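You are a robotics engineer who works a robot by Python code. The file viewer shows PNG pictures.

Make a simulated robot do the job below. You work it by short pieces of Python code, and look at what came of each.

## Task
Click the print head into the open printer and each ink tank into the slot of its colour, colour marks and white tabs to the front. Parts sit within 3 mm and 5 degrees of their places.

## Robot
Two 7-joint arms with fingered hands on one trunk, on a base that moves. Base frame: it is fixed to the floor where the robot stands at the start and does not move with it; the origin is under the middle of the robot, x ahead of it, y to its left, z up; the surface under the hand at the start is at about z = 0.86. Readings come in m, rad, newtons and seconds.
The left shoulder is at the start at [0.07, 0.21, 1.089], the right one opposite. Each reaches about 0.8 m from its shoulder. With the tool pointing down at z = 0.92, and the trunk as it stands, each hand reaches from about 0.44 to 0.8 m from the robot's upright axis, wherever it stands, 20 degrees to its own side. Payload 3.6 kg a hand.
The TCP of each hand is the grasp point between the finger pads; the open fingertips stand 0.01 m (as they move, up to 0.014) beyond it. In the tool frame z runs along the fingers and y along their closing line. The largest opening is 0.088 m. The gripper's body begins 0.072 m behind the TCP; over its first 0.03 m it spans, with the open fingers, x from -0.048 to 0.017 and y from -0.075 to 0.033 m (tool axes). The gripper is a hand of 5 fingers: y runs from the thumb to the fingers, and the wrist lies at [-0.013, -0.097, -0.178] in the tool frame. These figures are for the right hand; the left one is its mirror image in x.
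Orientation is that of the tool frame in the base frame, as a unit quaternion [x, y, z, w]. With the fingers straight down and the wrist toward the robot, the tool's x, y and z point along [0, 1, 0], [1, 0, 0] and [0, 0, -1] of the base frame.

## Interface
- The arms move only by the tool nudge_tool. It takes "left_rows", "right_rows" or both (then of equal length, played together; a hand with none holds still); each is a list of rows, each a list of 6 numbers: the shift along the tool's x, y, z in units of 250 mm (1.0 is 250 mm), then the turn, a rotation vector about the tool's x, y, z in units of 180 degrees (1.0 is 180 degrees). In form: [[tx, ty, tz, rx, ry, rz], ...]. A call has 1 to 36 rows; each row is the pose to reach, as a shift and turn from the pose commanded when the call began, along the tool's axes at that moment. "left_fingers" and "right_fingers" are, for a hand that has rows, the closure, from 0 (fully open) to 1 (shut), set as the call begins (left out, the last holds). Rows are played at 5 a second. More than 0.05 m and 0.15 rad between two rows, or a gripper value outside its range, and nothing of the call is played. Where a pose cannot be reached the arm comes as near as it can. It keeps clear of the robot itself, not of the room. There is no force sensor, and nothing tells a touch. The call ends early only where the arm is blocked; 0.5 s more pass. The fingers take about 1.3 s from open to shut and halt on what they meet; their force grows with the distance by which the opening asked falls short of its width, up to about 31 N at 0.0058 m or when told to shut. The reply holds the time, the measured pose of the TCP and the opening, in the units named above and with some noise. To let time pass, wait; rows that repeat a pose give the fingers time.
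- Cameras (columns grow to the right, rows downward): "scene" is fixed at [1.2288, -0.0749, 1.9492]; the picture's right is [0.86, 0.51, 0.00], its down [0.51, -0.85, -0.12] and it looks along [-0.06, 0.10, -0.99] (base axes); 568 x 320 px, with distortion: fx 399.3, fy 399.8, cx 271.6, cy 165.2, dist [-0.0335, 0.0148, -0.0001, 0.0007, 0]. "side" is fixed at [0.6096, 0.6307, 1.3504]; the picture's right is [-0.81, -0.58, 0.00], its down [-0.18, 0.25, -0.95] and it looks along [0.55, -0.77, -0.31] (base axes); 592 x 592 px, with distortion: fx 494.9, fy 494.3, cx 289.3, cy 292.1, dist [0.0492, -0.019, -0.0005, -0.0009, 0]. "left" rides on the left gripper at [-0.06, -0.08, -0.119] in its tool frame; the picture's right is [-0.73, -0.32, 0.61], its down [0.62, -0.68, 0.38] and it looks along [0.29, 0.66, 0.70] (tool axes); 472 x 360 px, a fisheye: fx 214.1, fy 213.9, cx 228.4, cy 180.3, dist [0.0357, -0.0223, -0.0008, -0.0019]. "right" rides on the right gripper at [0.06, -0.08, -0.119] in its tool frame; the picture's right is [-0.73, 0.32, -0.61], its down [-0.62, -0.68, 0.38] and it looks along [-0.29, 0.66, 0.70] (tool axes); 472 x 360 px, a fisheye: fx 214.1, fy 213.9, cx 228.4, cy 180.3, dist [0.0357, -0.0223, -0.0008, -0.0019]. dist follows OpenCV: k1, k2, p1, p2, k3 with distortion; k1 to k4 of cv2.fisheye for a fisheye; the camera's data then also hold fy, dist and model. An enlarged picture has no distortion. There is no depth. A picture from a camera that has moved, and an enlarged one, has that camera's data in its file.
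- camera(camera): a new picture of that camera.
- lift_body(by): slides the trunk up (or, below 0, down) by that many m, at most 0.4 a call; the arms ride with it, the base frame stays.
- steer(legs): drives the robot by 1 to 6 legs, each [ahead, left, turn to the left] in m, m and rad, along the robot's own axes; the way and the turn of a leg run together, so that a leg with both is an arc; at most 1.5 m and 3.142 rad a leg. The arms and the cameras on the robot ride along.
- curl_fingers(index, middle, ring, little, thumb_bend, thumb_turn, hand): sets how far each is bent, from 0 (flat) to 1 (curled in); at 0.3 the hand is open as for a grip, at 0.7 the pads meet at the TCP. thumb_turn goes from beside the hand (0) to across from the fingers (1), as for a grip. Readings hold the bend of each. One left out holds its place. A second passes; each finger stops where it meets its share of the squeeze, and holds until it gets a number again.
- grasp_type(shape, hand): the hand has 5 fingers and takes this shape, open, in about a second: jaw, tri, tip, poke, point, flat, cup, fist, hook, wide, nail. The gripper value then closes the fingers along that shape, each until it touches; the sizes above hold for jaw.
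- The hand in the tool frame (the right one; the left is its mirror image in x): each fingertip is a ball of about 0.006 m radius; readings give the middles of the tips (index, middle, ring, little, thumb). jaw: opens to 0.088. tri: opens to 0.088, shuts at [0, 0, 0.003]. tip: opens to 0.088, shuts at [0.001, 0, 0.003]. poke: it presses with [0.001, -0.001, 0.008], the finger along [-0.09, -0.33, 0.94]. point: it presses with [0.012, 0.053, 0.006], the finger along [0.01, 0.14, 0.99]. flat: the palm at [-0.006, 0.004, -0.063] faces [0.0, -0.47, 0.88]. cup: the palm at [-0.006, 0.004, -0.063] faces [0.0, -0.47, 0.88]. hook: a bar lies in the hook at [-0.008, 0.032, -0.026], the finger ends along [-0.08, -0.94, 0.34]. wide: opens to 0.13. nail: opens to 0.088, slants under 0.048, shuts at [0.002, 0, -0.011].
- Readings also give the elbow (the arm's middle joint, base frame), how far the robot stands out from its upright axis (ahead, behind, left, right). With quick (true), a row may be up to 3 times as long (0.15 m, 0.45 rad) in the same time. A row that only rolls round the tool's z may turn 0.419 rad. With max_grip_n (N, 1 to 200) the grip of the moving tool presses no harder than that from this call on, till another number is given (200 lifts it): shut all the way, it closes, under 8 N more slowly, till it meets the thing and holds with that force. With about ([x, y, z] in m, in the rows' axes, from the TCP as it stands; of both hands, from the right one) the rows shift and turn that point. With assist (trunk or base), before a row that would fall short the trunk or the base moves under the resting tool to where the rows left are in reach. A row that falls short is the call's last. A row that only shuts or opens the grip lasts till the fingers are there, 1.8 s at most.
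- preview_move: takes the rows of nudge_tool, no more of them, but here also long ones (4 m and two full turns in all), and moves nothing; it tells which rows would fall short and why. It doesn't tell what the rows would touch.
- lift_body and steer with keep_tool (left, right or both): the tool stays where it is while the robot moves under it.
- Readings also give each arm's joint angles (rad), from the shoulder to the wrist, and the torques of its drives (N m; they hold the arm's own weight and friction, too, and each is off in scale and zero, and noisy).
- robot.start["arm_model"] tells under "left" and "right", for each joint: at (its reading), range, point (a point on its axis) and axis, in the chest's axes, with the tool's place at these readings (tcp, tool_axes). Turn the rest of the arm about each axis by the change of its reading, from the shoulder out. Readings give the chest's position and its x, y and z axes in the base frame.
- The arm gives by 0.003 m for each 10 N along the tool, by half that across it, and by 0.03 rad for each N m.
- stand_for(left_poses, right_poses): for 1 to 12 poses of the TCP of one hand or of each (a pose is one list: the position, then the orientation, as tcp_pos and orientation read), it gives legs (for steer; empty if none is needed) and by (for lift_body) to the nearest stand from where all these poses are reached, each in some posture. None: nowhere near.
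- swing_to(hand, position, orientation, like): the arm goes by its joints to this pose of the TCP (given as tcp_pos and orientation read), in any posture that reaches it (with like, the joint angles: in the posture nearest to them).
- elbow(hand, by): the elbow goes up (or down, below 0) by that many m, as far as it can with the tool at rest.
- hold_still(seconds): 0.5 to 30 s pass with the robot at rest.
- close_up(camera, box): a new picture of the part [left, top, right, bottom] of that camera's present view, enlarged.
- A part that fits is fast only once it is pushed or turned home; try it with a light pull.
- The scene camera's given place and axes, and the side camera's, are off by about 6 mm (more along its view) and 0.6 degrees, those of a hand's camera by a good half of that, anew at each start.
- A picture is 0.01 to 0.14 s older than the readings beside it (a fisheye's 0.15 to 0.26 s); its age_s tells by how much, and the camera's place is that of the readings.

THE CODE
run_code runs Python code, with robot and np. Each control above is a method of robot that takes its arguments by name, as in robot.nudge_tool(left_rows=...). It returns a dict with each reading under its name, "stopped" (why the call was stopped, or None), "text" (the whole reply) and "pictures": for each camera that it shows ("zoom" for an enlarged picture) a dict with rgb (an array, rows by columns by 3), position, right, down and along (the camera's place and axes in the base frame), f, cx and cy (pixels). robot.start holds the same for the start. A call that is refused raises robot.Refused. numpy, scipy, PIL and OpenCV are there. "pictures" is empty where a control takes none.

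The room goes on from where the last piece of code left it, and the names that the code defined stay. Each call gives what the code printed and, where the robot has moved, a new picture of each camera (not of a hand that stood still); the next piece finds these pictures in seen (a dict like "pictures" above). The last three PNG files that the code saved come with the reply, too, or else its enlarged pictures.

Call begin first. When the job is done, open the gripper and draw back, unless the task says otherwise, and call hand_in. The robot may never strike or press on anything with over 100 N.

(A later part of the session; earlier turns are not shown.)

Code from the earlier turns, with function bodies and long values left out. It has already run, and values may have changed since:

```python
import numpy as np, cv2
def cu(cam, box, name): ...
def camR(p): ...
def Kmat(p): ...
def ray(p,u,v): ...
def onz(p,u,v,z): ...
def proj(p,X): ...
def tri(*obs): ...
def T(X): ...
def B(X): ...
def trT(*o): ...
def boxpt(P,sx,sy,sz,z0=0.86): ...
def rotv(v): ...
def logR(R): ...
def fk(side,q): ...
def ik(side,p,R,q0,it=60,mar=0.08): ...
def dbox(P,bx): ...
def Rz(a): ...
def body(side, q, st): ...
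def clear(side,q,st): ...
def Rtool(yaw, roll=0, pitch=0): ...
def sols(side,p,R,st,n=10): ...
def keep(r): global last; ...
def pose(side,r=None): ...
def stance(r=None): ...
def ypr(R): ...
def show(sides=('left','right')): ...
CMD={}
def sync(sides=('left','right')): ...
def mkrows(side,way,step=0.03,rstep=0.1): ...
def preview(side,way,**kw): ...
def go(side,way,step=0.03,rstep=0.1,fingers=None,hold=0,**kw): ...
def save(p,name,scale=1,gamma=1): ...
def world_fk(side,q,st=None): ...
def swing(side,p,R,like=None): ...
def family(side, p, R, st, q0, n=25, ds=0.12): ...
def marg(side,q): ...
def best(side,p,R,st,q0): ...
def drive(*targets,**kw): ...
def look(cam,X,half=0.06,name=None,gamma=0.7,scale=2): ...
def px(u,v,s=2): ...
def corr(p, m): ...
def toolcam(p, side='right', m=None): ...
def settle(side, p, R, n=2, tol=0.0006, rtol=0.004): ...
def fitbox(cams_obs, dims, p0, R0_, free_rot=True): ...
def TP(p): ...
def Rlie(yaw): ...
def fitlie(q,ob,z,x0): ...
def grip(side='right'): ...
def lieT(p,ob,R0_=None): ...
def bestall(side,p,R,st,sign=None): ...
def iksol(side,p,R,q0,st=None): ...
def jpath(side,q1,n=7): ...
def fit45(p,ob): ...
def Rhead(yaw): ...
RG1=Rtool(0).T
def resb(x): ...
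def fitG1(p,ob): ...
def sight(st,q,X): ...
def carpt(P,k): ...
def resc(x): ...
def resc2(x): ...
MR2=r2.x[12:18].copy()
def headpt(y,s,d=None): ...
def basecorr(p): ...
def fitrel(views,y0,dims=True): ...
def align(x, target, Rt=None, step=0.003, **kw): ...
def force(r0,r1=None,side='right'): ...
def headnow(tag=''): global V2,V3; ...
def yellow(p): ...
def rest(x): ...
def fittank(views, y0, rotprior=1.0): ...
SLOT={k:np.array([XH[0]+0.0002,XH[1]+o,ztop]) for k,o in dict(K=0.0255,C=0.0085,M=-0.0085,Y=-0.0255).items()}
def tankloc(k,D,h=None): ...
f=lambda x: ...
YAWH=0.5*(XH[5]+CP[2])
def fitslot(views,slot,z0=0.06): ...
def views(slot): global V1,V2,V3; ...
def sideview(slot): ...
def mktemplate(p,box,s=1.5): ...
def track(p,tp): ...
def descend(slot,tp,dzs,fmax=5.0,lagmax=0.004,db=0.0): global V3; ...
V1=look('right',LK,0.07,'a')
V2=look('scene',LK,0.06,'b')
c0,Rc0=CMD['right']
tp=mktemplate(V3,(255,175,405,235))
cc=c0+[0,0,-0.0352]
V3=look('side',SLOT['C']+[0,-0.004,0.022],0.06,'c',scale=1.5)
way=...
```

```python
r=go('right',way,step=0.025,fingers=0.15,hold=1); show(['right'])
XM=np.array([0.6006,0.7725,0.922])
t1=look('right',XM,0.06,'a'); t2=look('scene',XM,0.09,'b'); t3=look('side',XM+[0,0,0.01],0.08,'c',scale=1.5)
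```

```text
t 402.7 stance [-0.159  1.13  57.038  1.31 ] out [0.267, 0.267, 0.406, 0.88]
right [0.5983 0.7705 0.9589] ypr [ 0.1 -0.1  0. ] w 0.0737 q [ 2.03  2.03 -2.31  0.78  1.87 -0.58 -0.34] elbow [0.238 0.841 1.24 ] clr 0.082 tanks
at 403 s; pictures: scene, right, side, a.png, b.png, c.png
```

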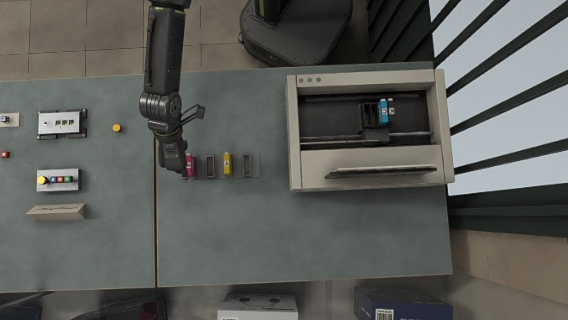

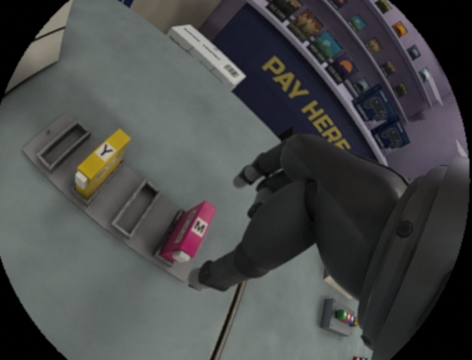

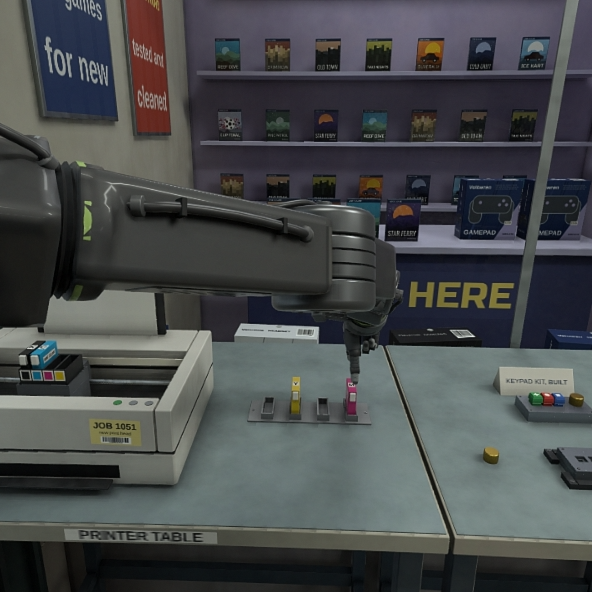

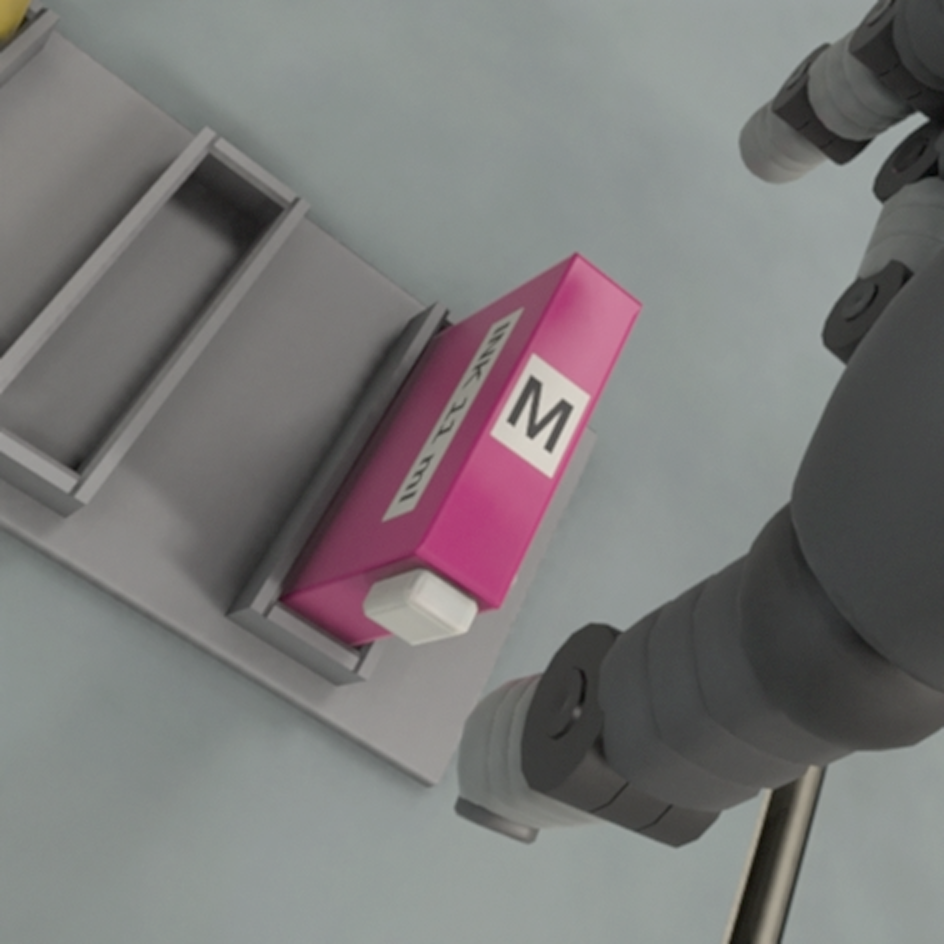

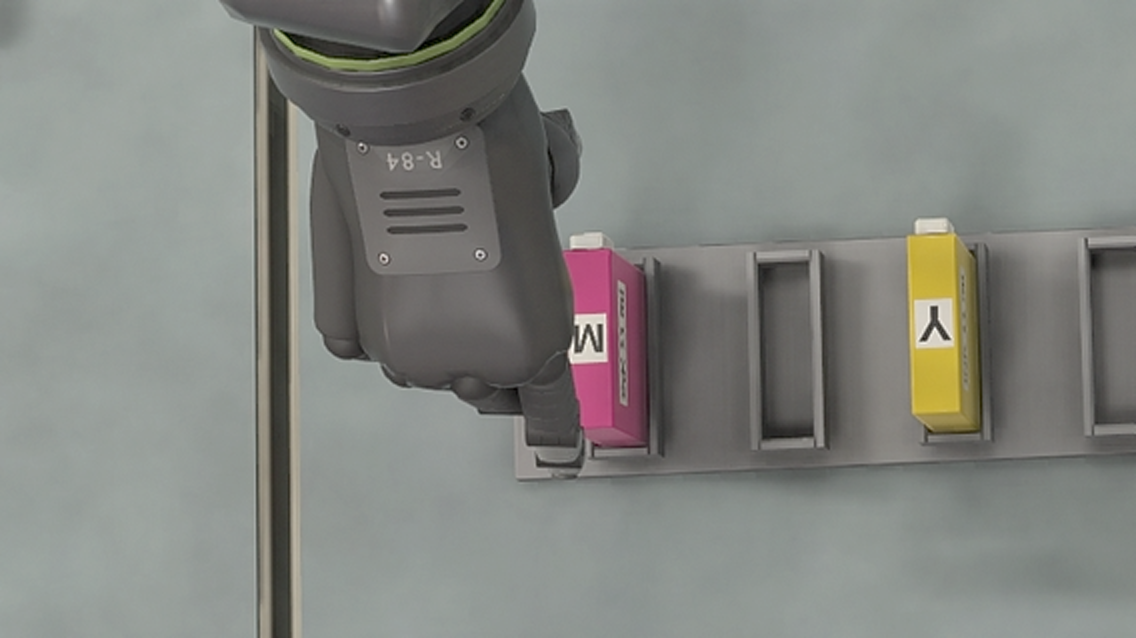

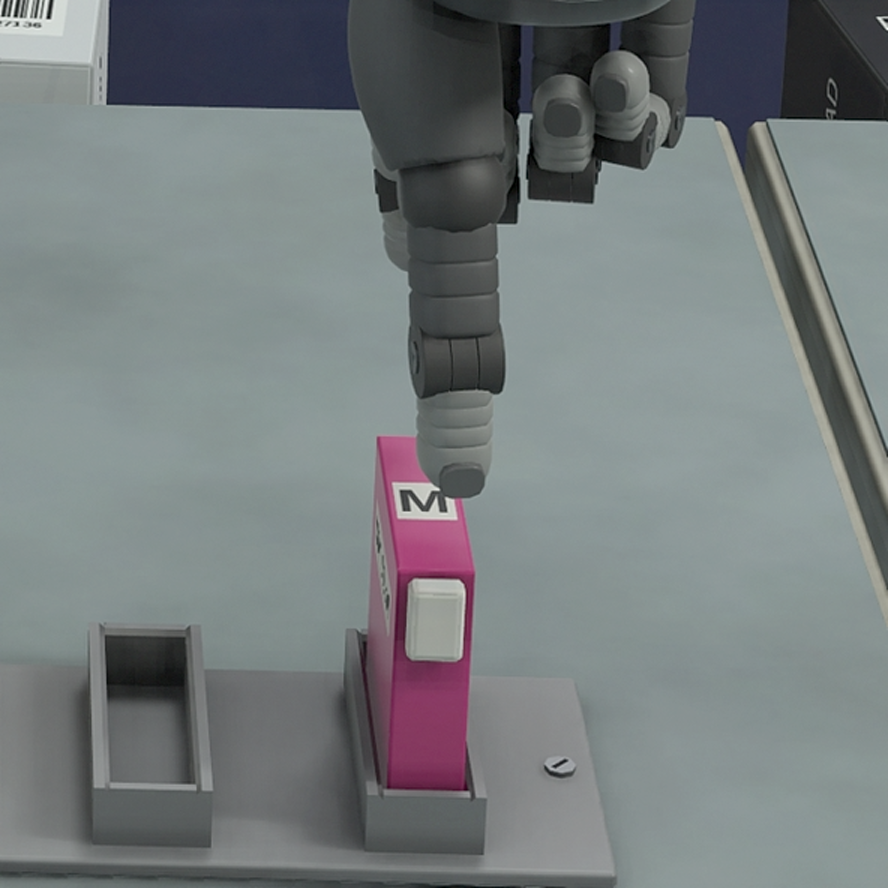

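```python
obs=dict(BL=(577,253),BR=(641,304),FL=(417,551),FR=(499,608),lBL=(534,353),lBR=(591,396),lFR=(551,478),lFL=(489,433))
x,res=fittank([(toolcam(t1,'right',MR2),2,obs)],([0,0,0.037],RG1),0.01)
print(np.round(x[:3]*1e3,1),np.round(np.degrees(x[3:]),2),res)
P,R=pose('right'); want=P+R@(x[:3]-np.array([0.0011,0.0022,-0.0035])); print('want reading',want,'now',P,'cmd',CMD['right'][0])
c=CMD['right'][0]+(want-P); print(c)
r=preview('right',[(c,Rtool(0))],step=0.008)
if 'short' not in r['text'].split('\n')[0]:
    r=go('right',[(c,Rtool(0))],step=0.008,hold=2); show(['right'])
    r=go('right',[(c,Rtool(0))],fingers=0.25,hold=3); grip(); show(['right'])
t1=look('right',XM,0.06,'a'); t2=look('scene',XM,0.06,'b'); t3=look('side',XM,0.06,'c',scale=1.5)
```

```text
[ 1.5  2.2 36.6] [-0.07  0.14  0.09] 1.2
want reading [0.5983 0.7709 0.9188] now [0.5983 0.7705 0.9589] cmd [0.599 0.771 0.96 ]
[0.599  0.7714 0.9199]
every row is in reach
right fingertips at the last pose, as now bent (base frame): [[0.997, -0.114, 0.917], [0.966, -0.079, 0.96], [0.953, -0.085, 0.967], [0.945, -0.089, 0.972], [0.95, -0.041, 0.918]]
t 404.3 stance [-0.16   1.13  57.038  1.311] out [0.267, 0.267, 0.406, 0.88]
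right [0.599  0.77   0.9194] ypr [ 0.1 -0.1  0. ] w 0.0737 q [ 2.38  2.07 -2.43  0.61  1.74 -0.61 -0.47] elbow [0.25  0.863 1.205] clr 0.044 tanks
w 0.0647 [[0.0001, 0.0398, 0.0036], [-0.0069, -0.0026, -0.0397], [-0.0004, -0.041, 0.0018]]
t 405.7 stance [-0.16   1.13  57.038  1.311] out [0.267, 0.267, 0.406, 0.879]
right [0.5989 0.7702 0.9193] ypr [ 0.1 -0.1  0. ] w 0.0647 q [ 2.38  2.07 -2.43  0.61  1.74 -0.61 -0.47] elbow [0.25  0.863 1.205] clr 0.044 tanks
at 406 s; pictures: scene, right, side, a.png, b.png, c.png
```

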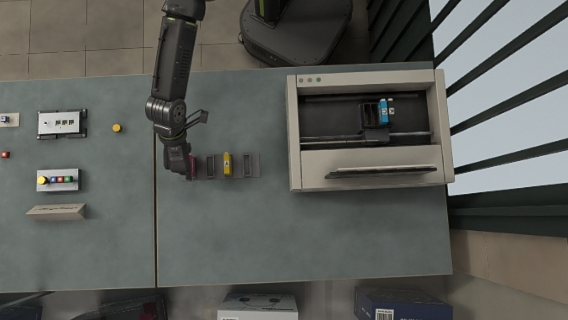

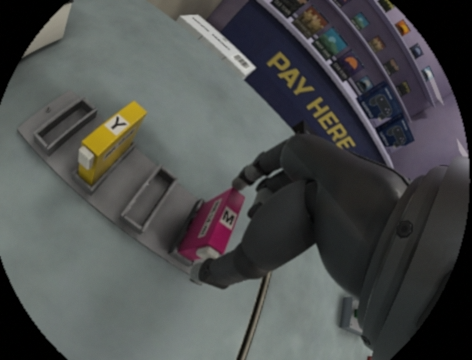

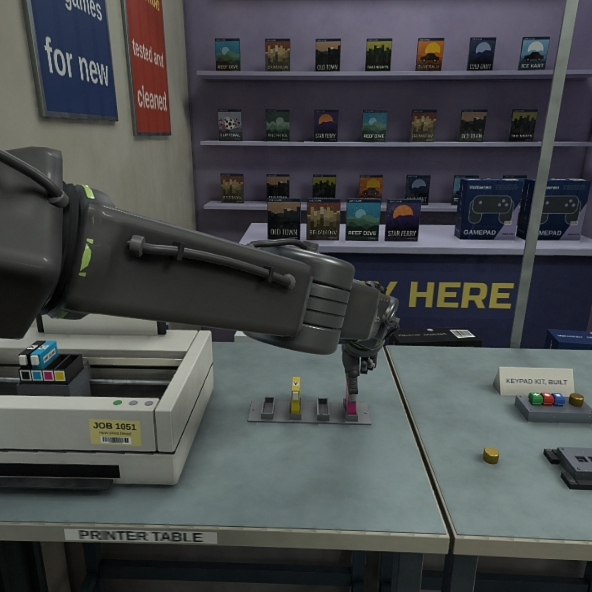

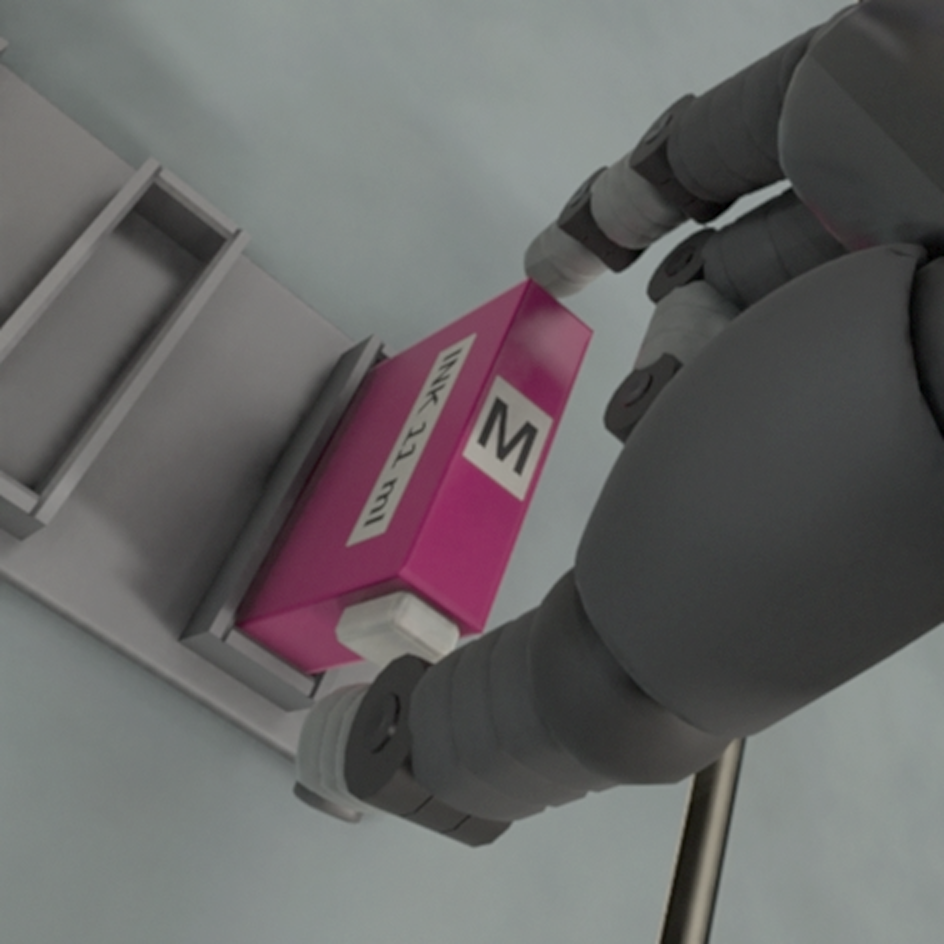

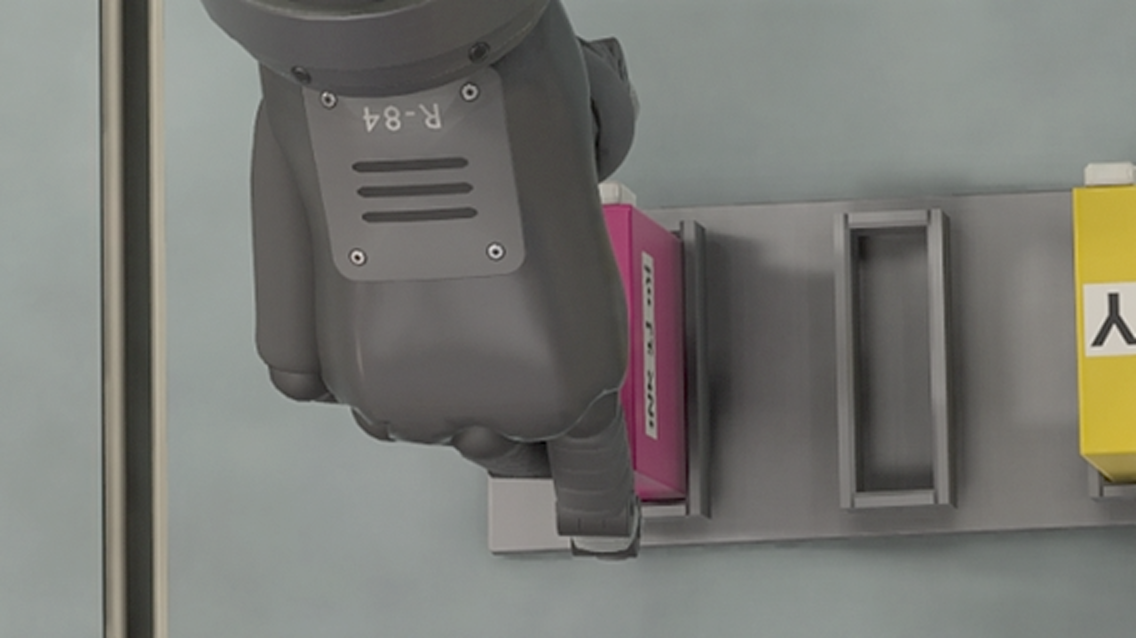

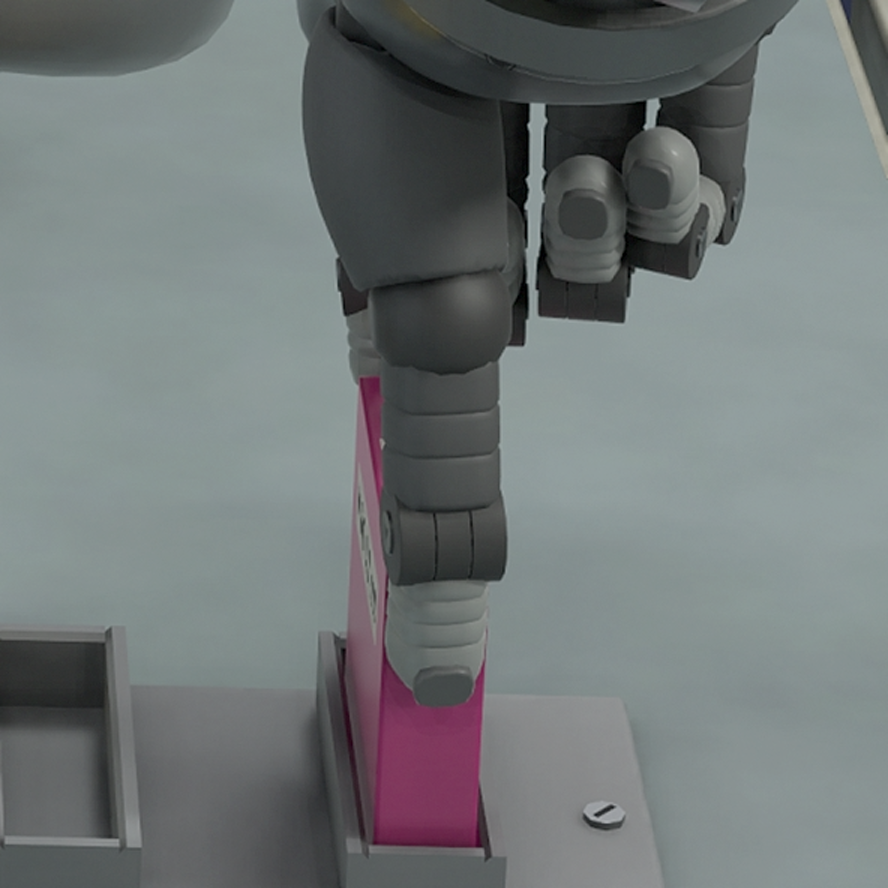

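```python
obs=dict(BL=(531,277),BR=(593,331),FL=(399,576),FR=(481,633),lBL=(498,375),lBR=(553,420),lFR=(522,501),lFL=(462,454))
x,res=fittank([(toolcam(t1,'right',MR2),2,obs)],([0,0,-0.005],RG1),0.01)
print(np.round(x[:3]*1e3,1),np.round(np.degrees(x[3:]),2),res)
c=np.array([0.5993,0.7716,0.9175])
r=go('right',[(c,Rtool(0))],step=0.003,hold=2); show(['right'])
r=go('right',[(c,Rtool(0))],fingers=1.0,hold=7,max_grip_n=9); grip(); show(['right'])
r=go('right',[(c+[0,0,0.007],Rtool(0))],step=0.002,hold=1); grip()
t1=look('right',XM,0.06,'a'); t2=look('scene',XM,0.06,'b'); t3=look('side',XM,0.06,'c',scale=1.5)
```

```text
[-0.2  0.6 -2.2] [-0.29  0.15 -0.11] 1.2
t 406.4 stance [-0.16   1.13  57.038  1.311] out [0.267, 0.267, 0.406, 0.879]
right [0.598  0.7701 0.9184] ypr [ 0.1 -0.1  0. ] w 0.066 q [ 2.4   2.07 -2.44  0.6   1.74 -0.61 -0.48] elbow [0.25  0.865 1.203] clr 0.042 tanks
w 0.0519 [[-0.0001, 0.0321, 0.0037], [-0.0067, -0.0014, -0.0494], [0.0002, -0.0317, 0.0017]]
t 408.8 stance [-0.16   1.13  57.038  1.311] out [0.267, 0.267, 0.406, 0.879]
right [0.5984 0.7705 0.9185] ypr [ 0.1 -0.1  0. ] w 0.0519 q [ 2.4   2.07 -2.44  0.6   1.74 -0.61 -0.48] elbow [0.25  0.865 1.203] clr 0.042 tanks
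w 0.0519 [[-0.0001, 0.0321, 0.0037], [-0.0067, -0.0014, -0.0494], [0.0, -0.034, 0.0019]]
at 410 s; pictures: scene, right, side, a.png, b.png, c.png
```

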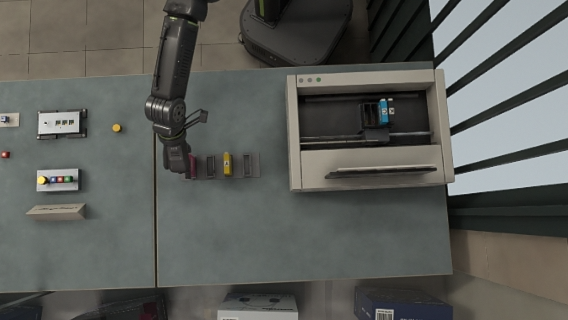

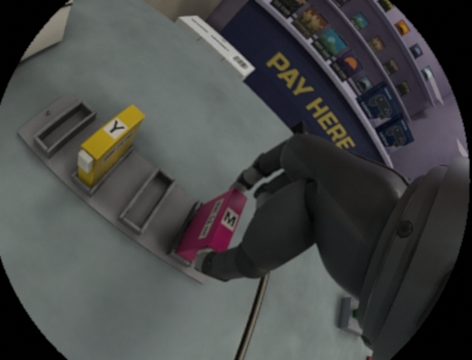

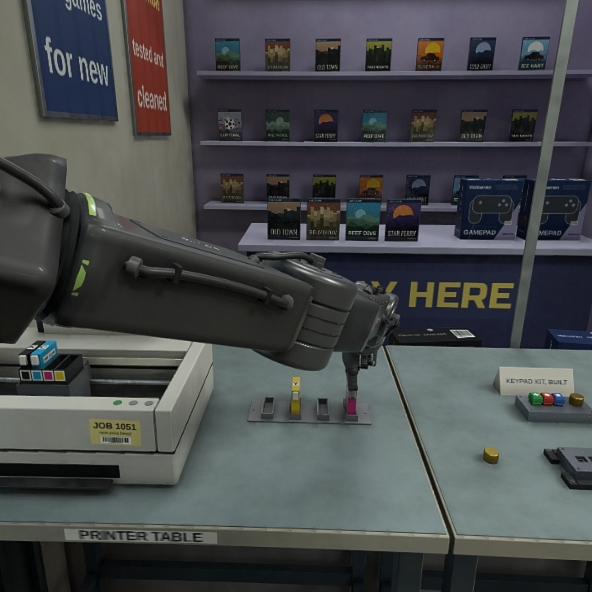

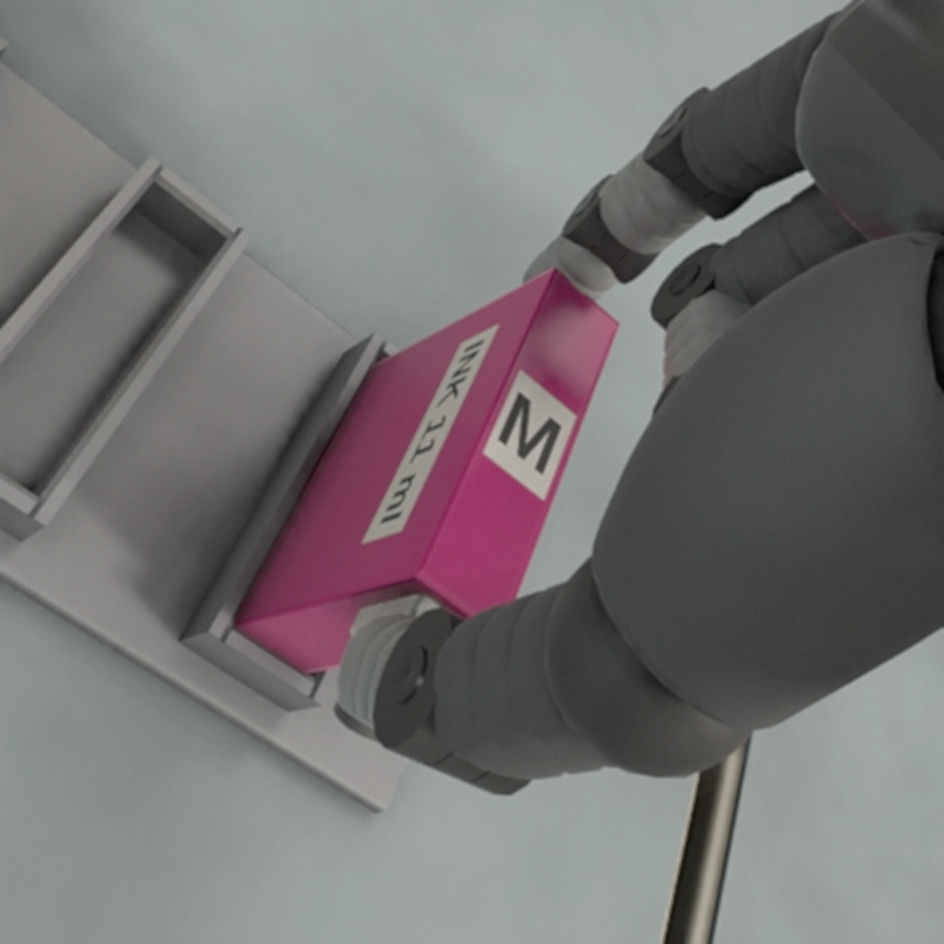

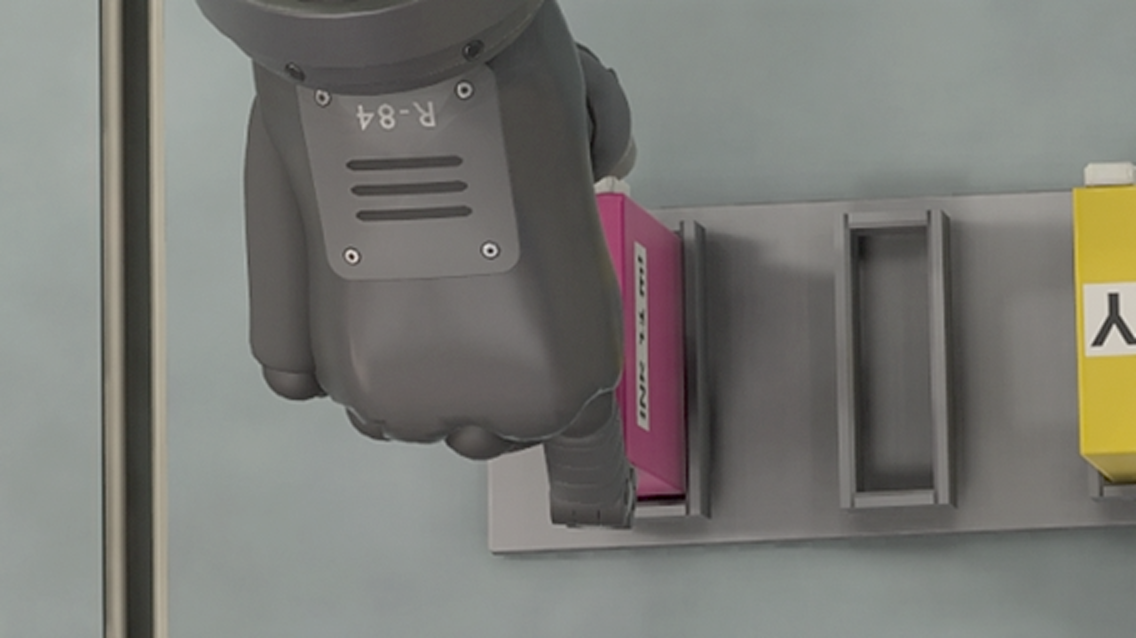

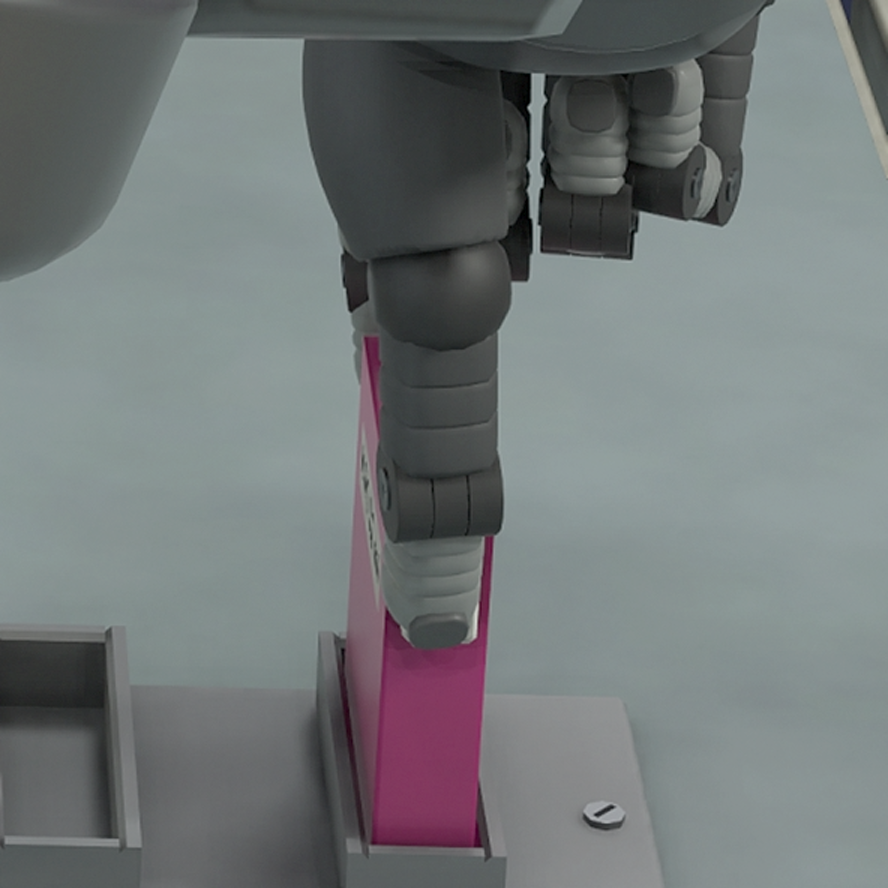

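```python
obs=dict(BL=(555,267),BR=(620,323),FL=(415,578),lBL=(521,369),lBR=(577,416),lFR=(543,500),lFL=(483,453))
x,res=fittank([(toolcam(t1,'right',MR2),2,obs)],([0,0,-0.005],RG1),0.03)
print(np.round(x[:3]*1e3,1),np.round(np.degrees(x[3:]),2),res); show(['right'])
r=go('right',[(c+[0,0,0.035],Rtool(0))],step=0.004); grip(); show(['right'])
r=go('right',[((0.585,0.785,1.0),Rtool(0))],step=0.01,hold=1); grip(); show(['right'])
bM=SLOT['M'][1]
way=[((0.56,0.90,1.06),Rtool(0)),((0.507,1.06,1.07),Rtool(0)),((0.507,1.19,1.07),Rtool(0)),((0.507,bM-0.005,1.068),Rtool(0)),((0.507,bM-0.002,1.02),Rtool(0))]
r=preview('right',way,step=0.03)
t1=look('right',pose('right')[0]+[0,0,-0.02],0.06,'a')
```

```text
[-0.2 -1.3 -5.1] [-1.45  0.46  0.04] 0.9
t 410.2 stance [-0.16   1.13  57.038  1.311] out [0.267, 0.267, 0.406, 0.88]
right [0.6001 0.7698 0.9233] ypr [ 0.1 -0.1  0. ] w 0.0519 q [ 2.44  2.11 -2.3   0.63  1.54 -0.68 -0.44] elbow [0.247 0.865 1.191] clr 0.048 tanks
w 0.0519 [[-0.0001, 0.0321, 0.0037], [-0.0067, -0.0014, -0.0494], [0.0, -0.034, 0.0019]]
t 412.0 stance [-0.16   1.13  57.038  1.311] out [0.267, 0.267, 0.406, 0.879]
right [0.6007 0.7705 0.9522] ypr [ 0.1 -0.1  0. ] w 0.0519 q [ 2.28  2.11 -2.2   0.76  1.52 -0.7  -0.33] elbow [0.233 0.847 1.206] clr 0.076 tanks
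w 0.0515 [[-0.0001, 0.0321, 0.0037], [-0.0067, -0.0014, -0.0494], [0.0, -0.034, 0.0019]]
t 413.7 stance [-0.161  1.13  57.038  1.311] out [0.267, 0.267, 0.406, 0.859]
right [0.5858 0.7852 1.0002] ypr [ 0.1 -0.2  0.1] w 0.0515 q [ 2.02  2.19 -2.    1.07  1.42 -0.76 -0.08] elbow [0.204 0.819 1.232] clr 0.124 tanks
every row is in reach
right fingertips at the last pose, as now bent (base frame): [[1.338, 0.232, 1.015], [1.313, 0.257, 1.067], [1.3, 0.251, 1.073], [1.292, 0.247, 1.077], [1.302, 0.287, 1.016]]
at 414 s; pictures: scene, right, side, a.png
```

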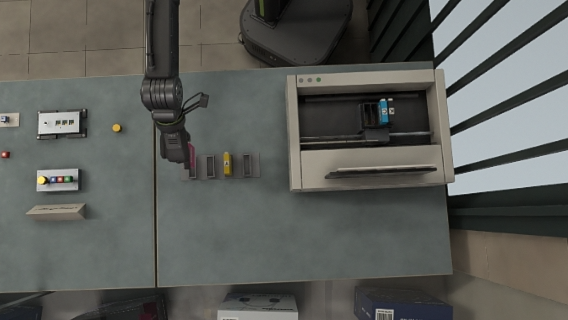

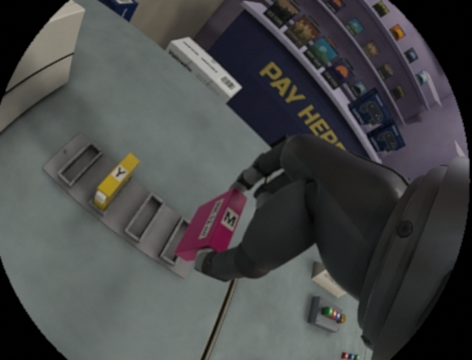

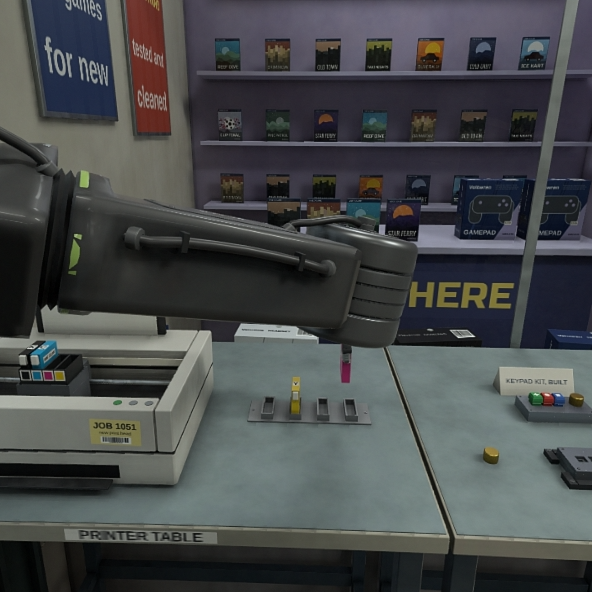

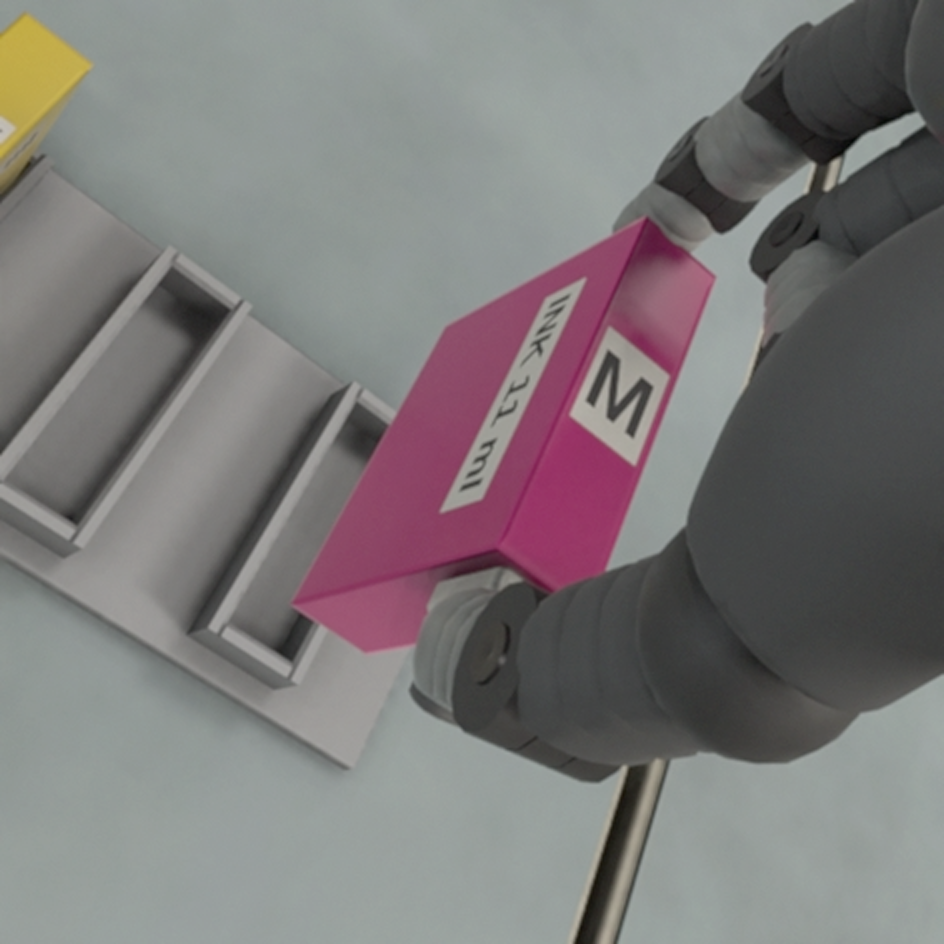

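```python
r=go('right',way[:2],step=0.014); grip(); show(['right'])
r=go('right',[((0.507,1.19,1.07),Rtool(0)),((0.507,bM-0.008,1.066),Rtool(0))],step=0.012,hold=1); grip(); show(['right'])
r=go('right',[((0.507,bM-0.0045,1.060),Rtool(0))],step=0.003,hold=2); show(['right'])
views('M')
```

```text
w 0.0515 [[-0.0001, 0.0321, 0.0037], [-0.0067, -0.0014, -0.0494], [0.0, -0.034, 0.0019]]
t 418.8 stance [-0.16   1.129 57.038  1.31 ] out [0.337, 0.267, 0.406, 0.645]
right [0.5079 1.0599 1.0681] ypr [ 0.1 -0.2  0.1] w 0.0515 q [ 1.86  2.09 -1.94  2.04  0.82 -1.2   1.1 ] elbow [0.225 0.821 1.264] clr 0.111 paper
w 0.0515 [[-0.0001, 0.0321, 0.0037], [-0.0067, -0.0014, -0.0494], [0.0001, -0.0329, 0.0036]]
t 423.3 stance [-0.158  1.131 57.038  1.31 ] out [0.488, 0.267, 0.406, 0.578]
right [0.5078 1.2395 1.064 ] ypr [ 0.1 -0.2  0.1] w 0.0515 q [ 1.78  1.5  -2.01  1.91  0.84 -1.3   1.58] elbow [0.336 0.951 1.309] clr 0.092 paper
t 424.4 stance [-0.158  1.131 57.038  1.31 ] out [0.492, 0.267, 0.406, 0.578]
right [0.5086 1.2418 1.0571] ypr [ 0.1 -0.1  0. ] w 0.0515 q [ 1.76  1.48 -2.01  1.9   0.83 -1.29  1.6 ] elbow [0.338 0.956 1.311] clr 0.09 paper
at 424 s; pictures: scene, right, side, a.png, b.png, c.png
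```

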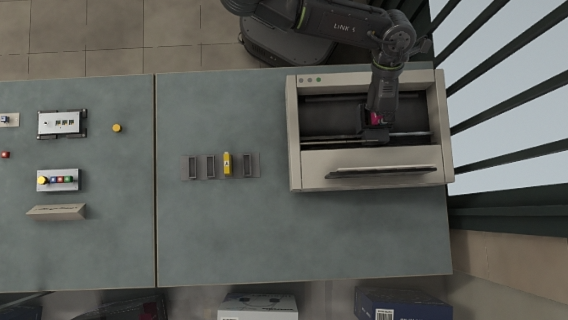

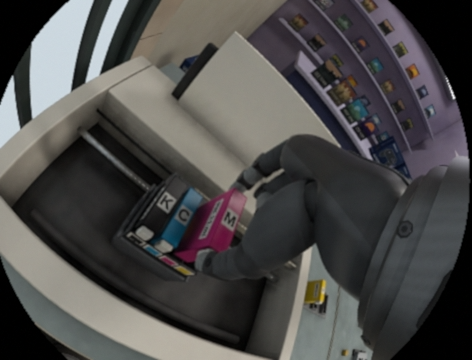

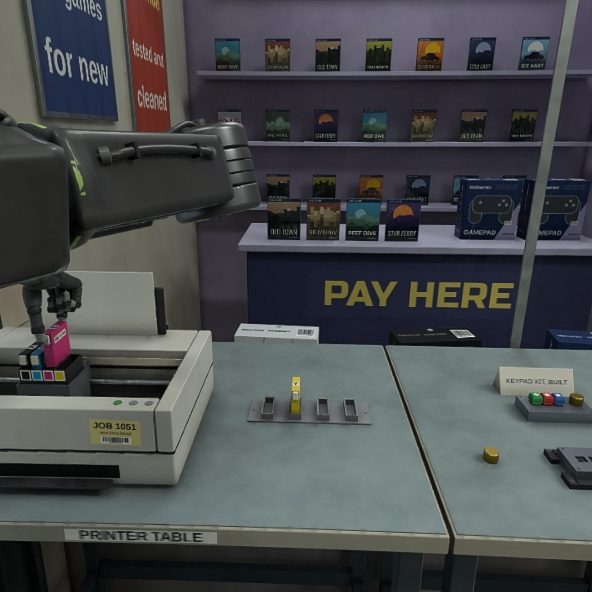

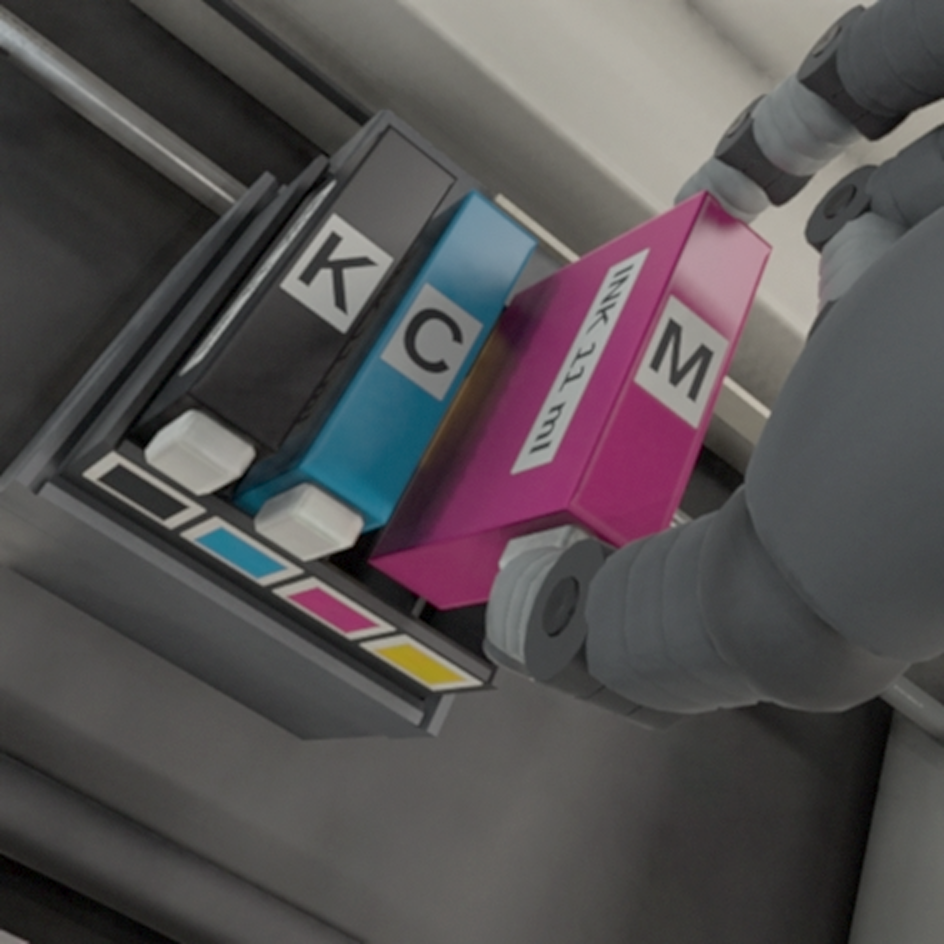

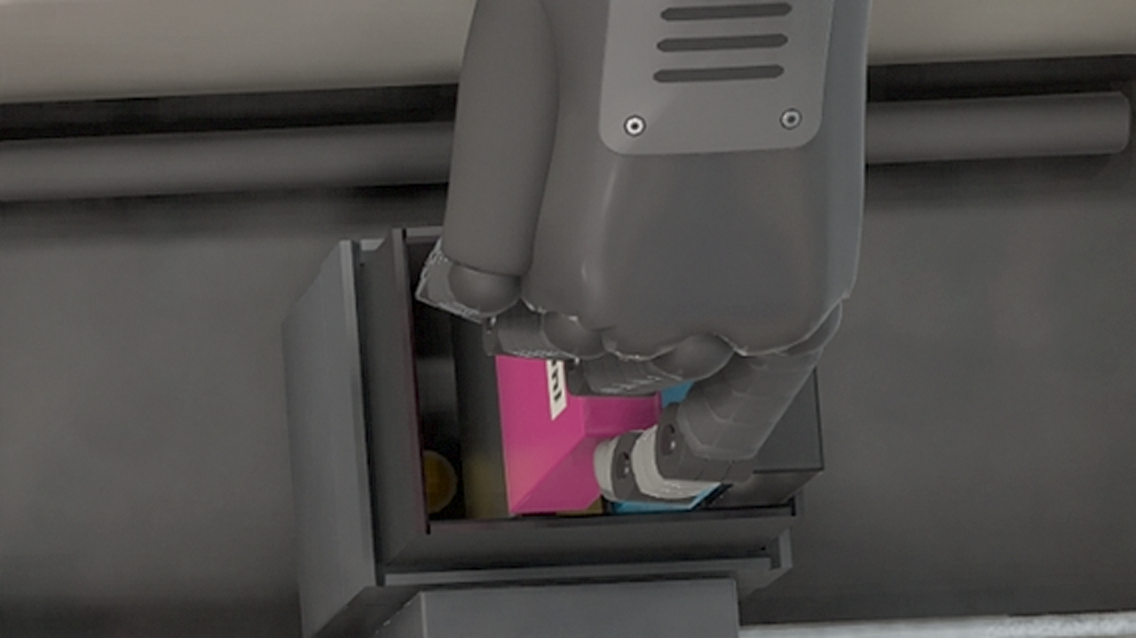

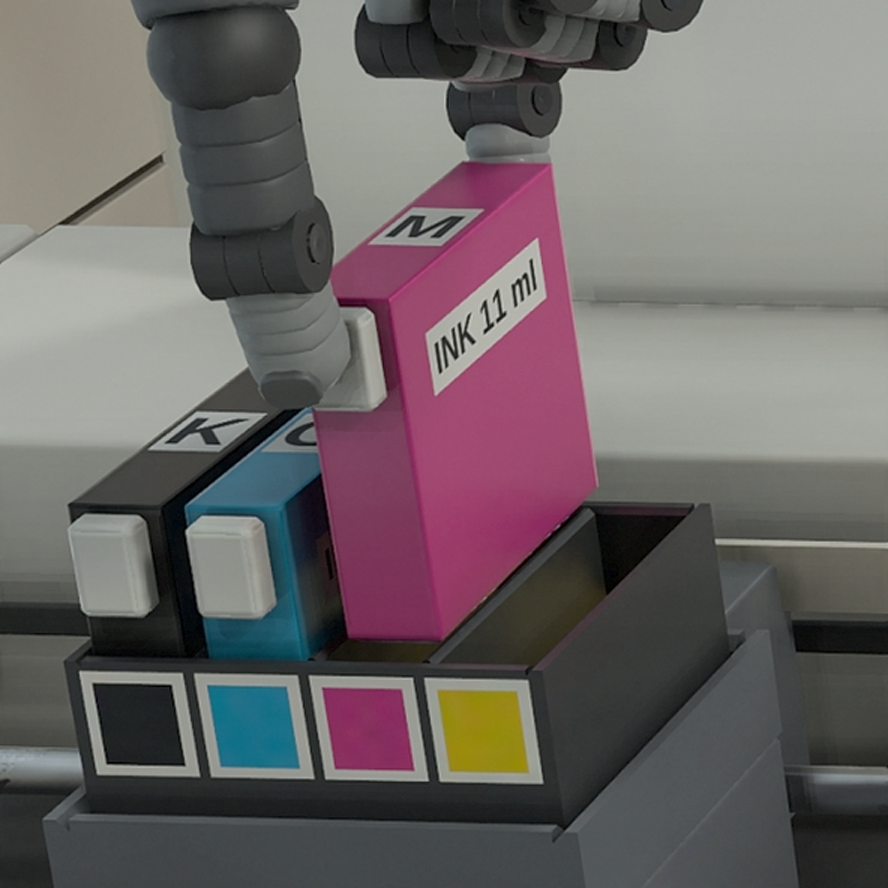

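```python
hSM=dict(FR=(392,229),BR=(417,534),BL=(803,515)); hDM=dict(FL=(64,661),FR=(543,671),BR=(710,504))
x=fitslot([(V1,2,dict(FL=(119,440),FR=(493,688),BL=(323,155)),dict(BL=(707,191),BR=(772,246),FL=(570,509),lBL=(672,296),lBR=(729,341),lFR=(696,430),lFL=(634,381),bFL=(369,561),bFR=(438,609),bBL=(512,295))),
 (V2,2,hSM,dict(bBR=(510,514))),
 (V3,1.5,hDM,dict(BL=(464,161),BR=(551,163),FR=(389,300),bFL=(348,638),bFR=(441,640),bBR=(597,484)))],'M',0.058)
r=align(x,SLOT['M']+[0,0,0.003],Rz(YAWH)); show(['right'])
views('M')
```

```text
M bottom offset (mm) [ 0.87 -3.69  3.19] turn deg [ 0.64 -1.25  0.12] max res 5.8 at 2
t 425.2 stance [-0.158  1.131 57.038  1.31 ] out [0.497, 0.267, 0.406, 0.576]
right [0.5098 1.2478 1.0577] ypr [ 0.1 -0.8  1.2] w 0.0515 q [ 1.76  1.46 -2.01  1.87  0.87 -1.29  1.58] elbow [0.342 0.96  1.308] clr 0.089 paper
at 425 s; pictures: scene, right, side, a.png, b.png, c.png
```

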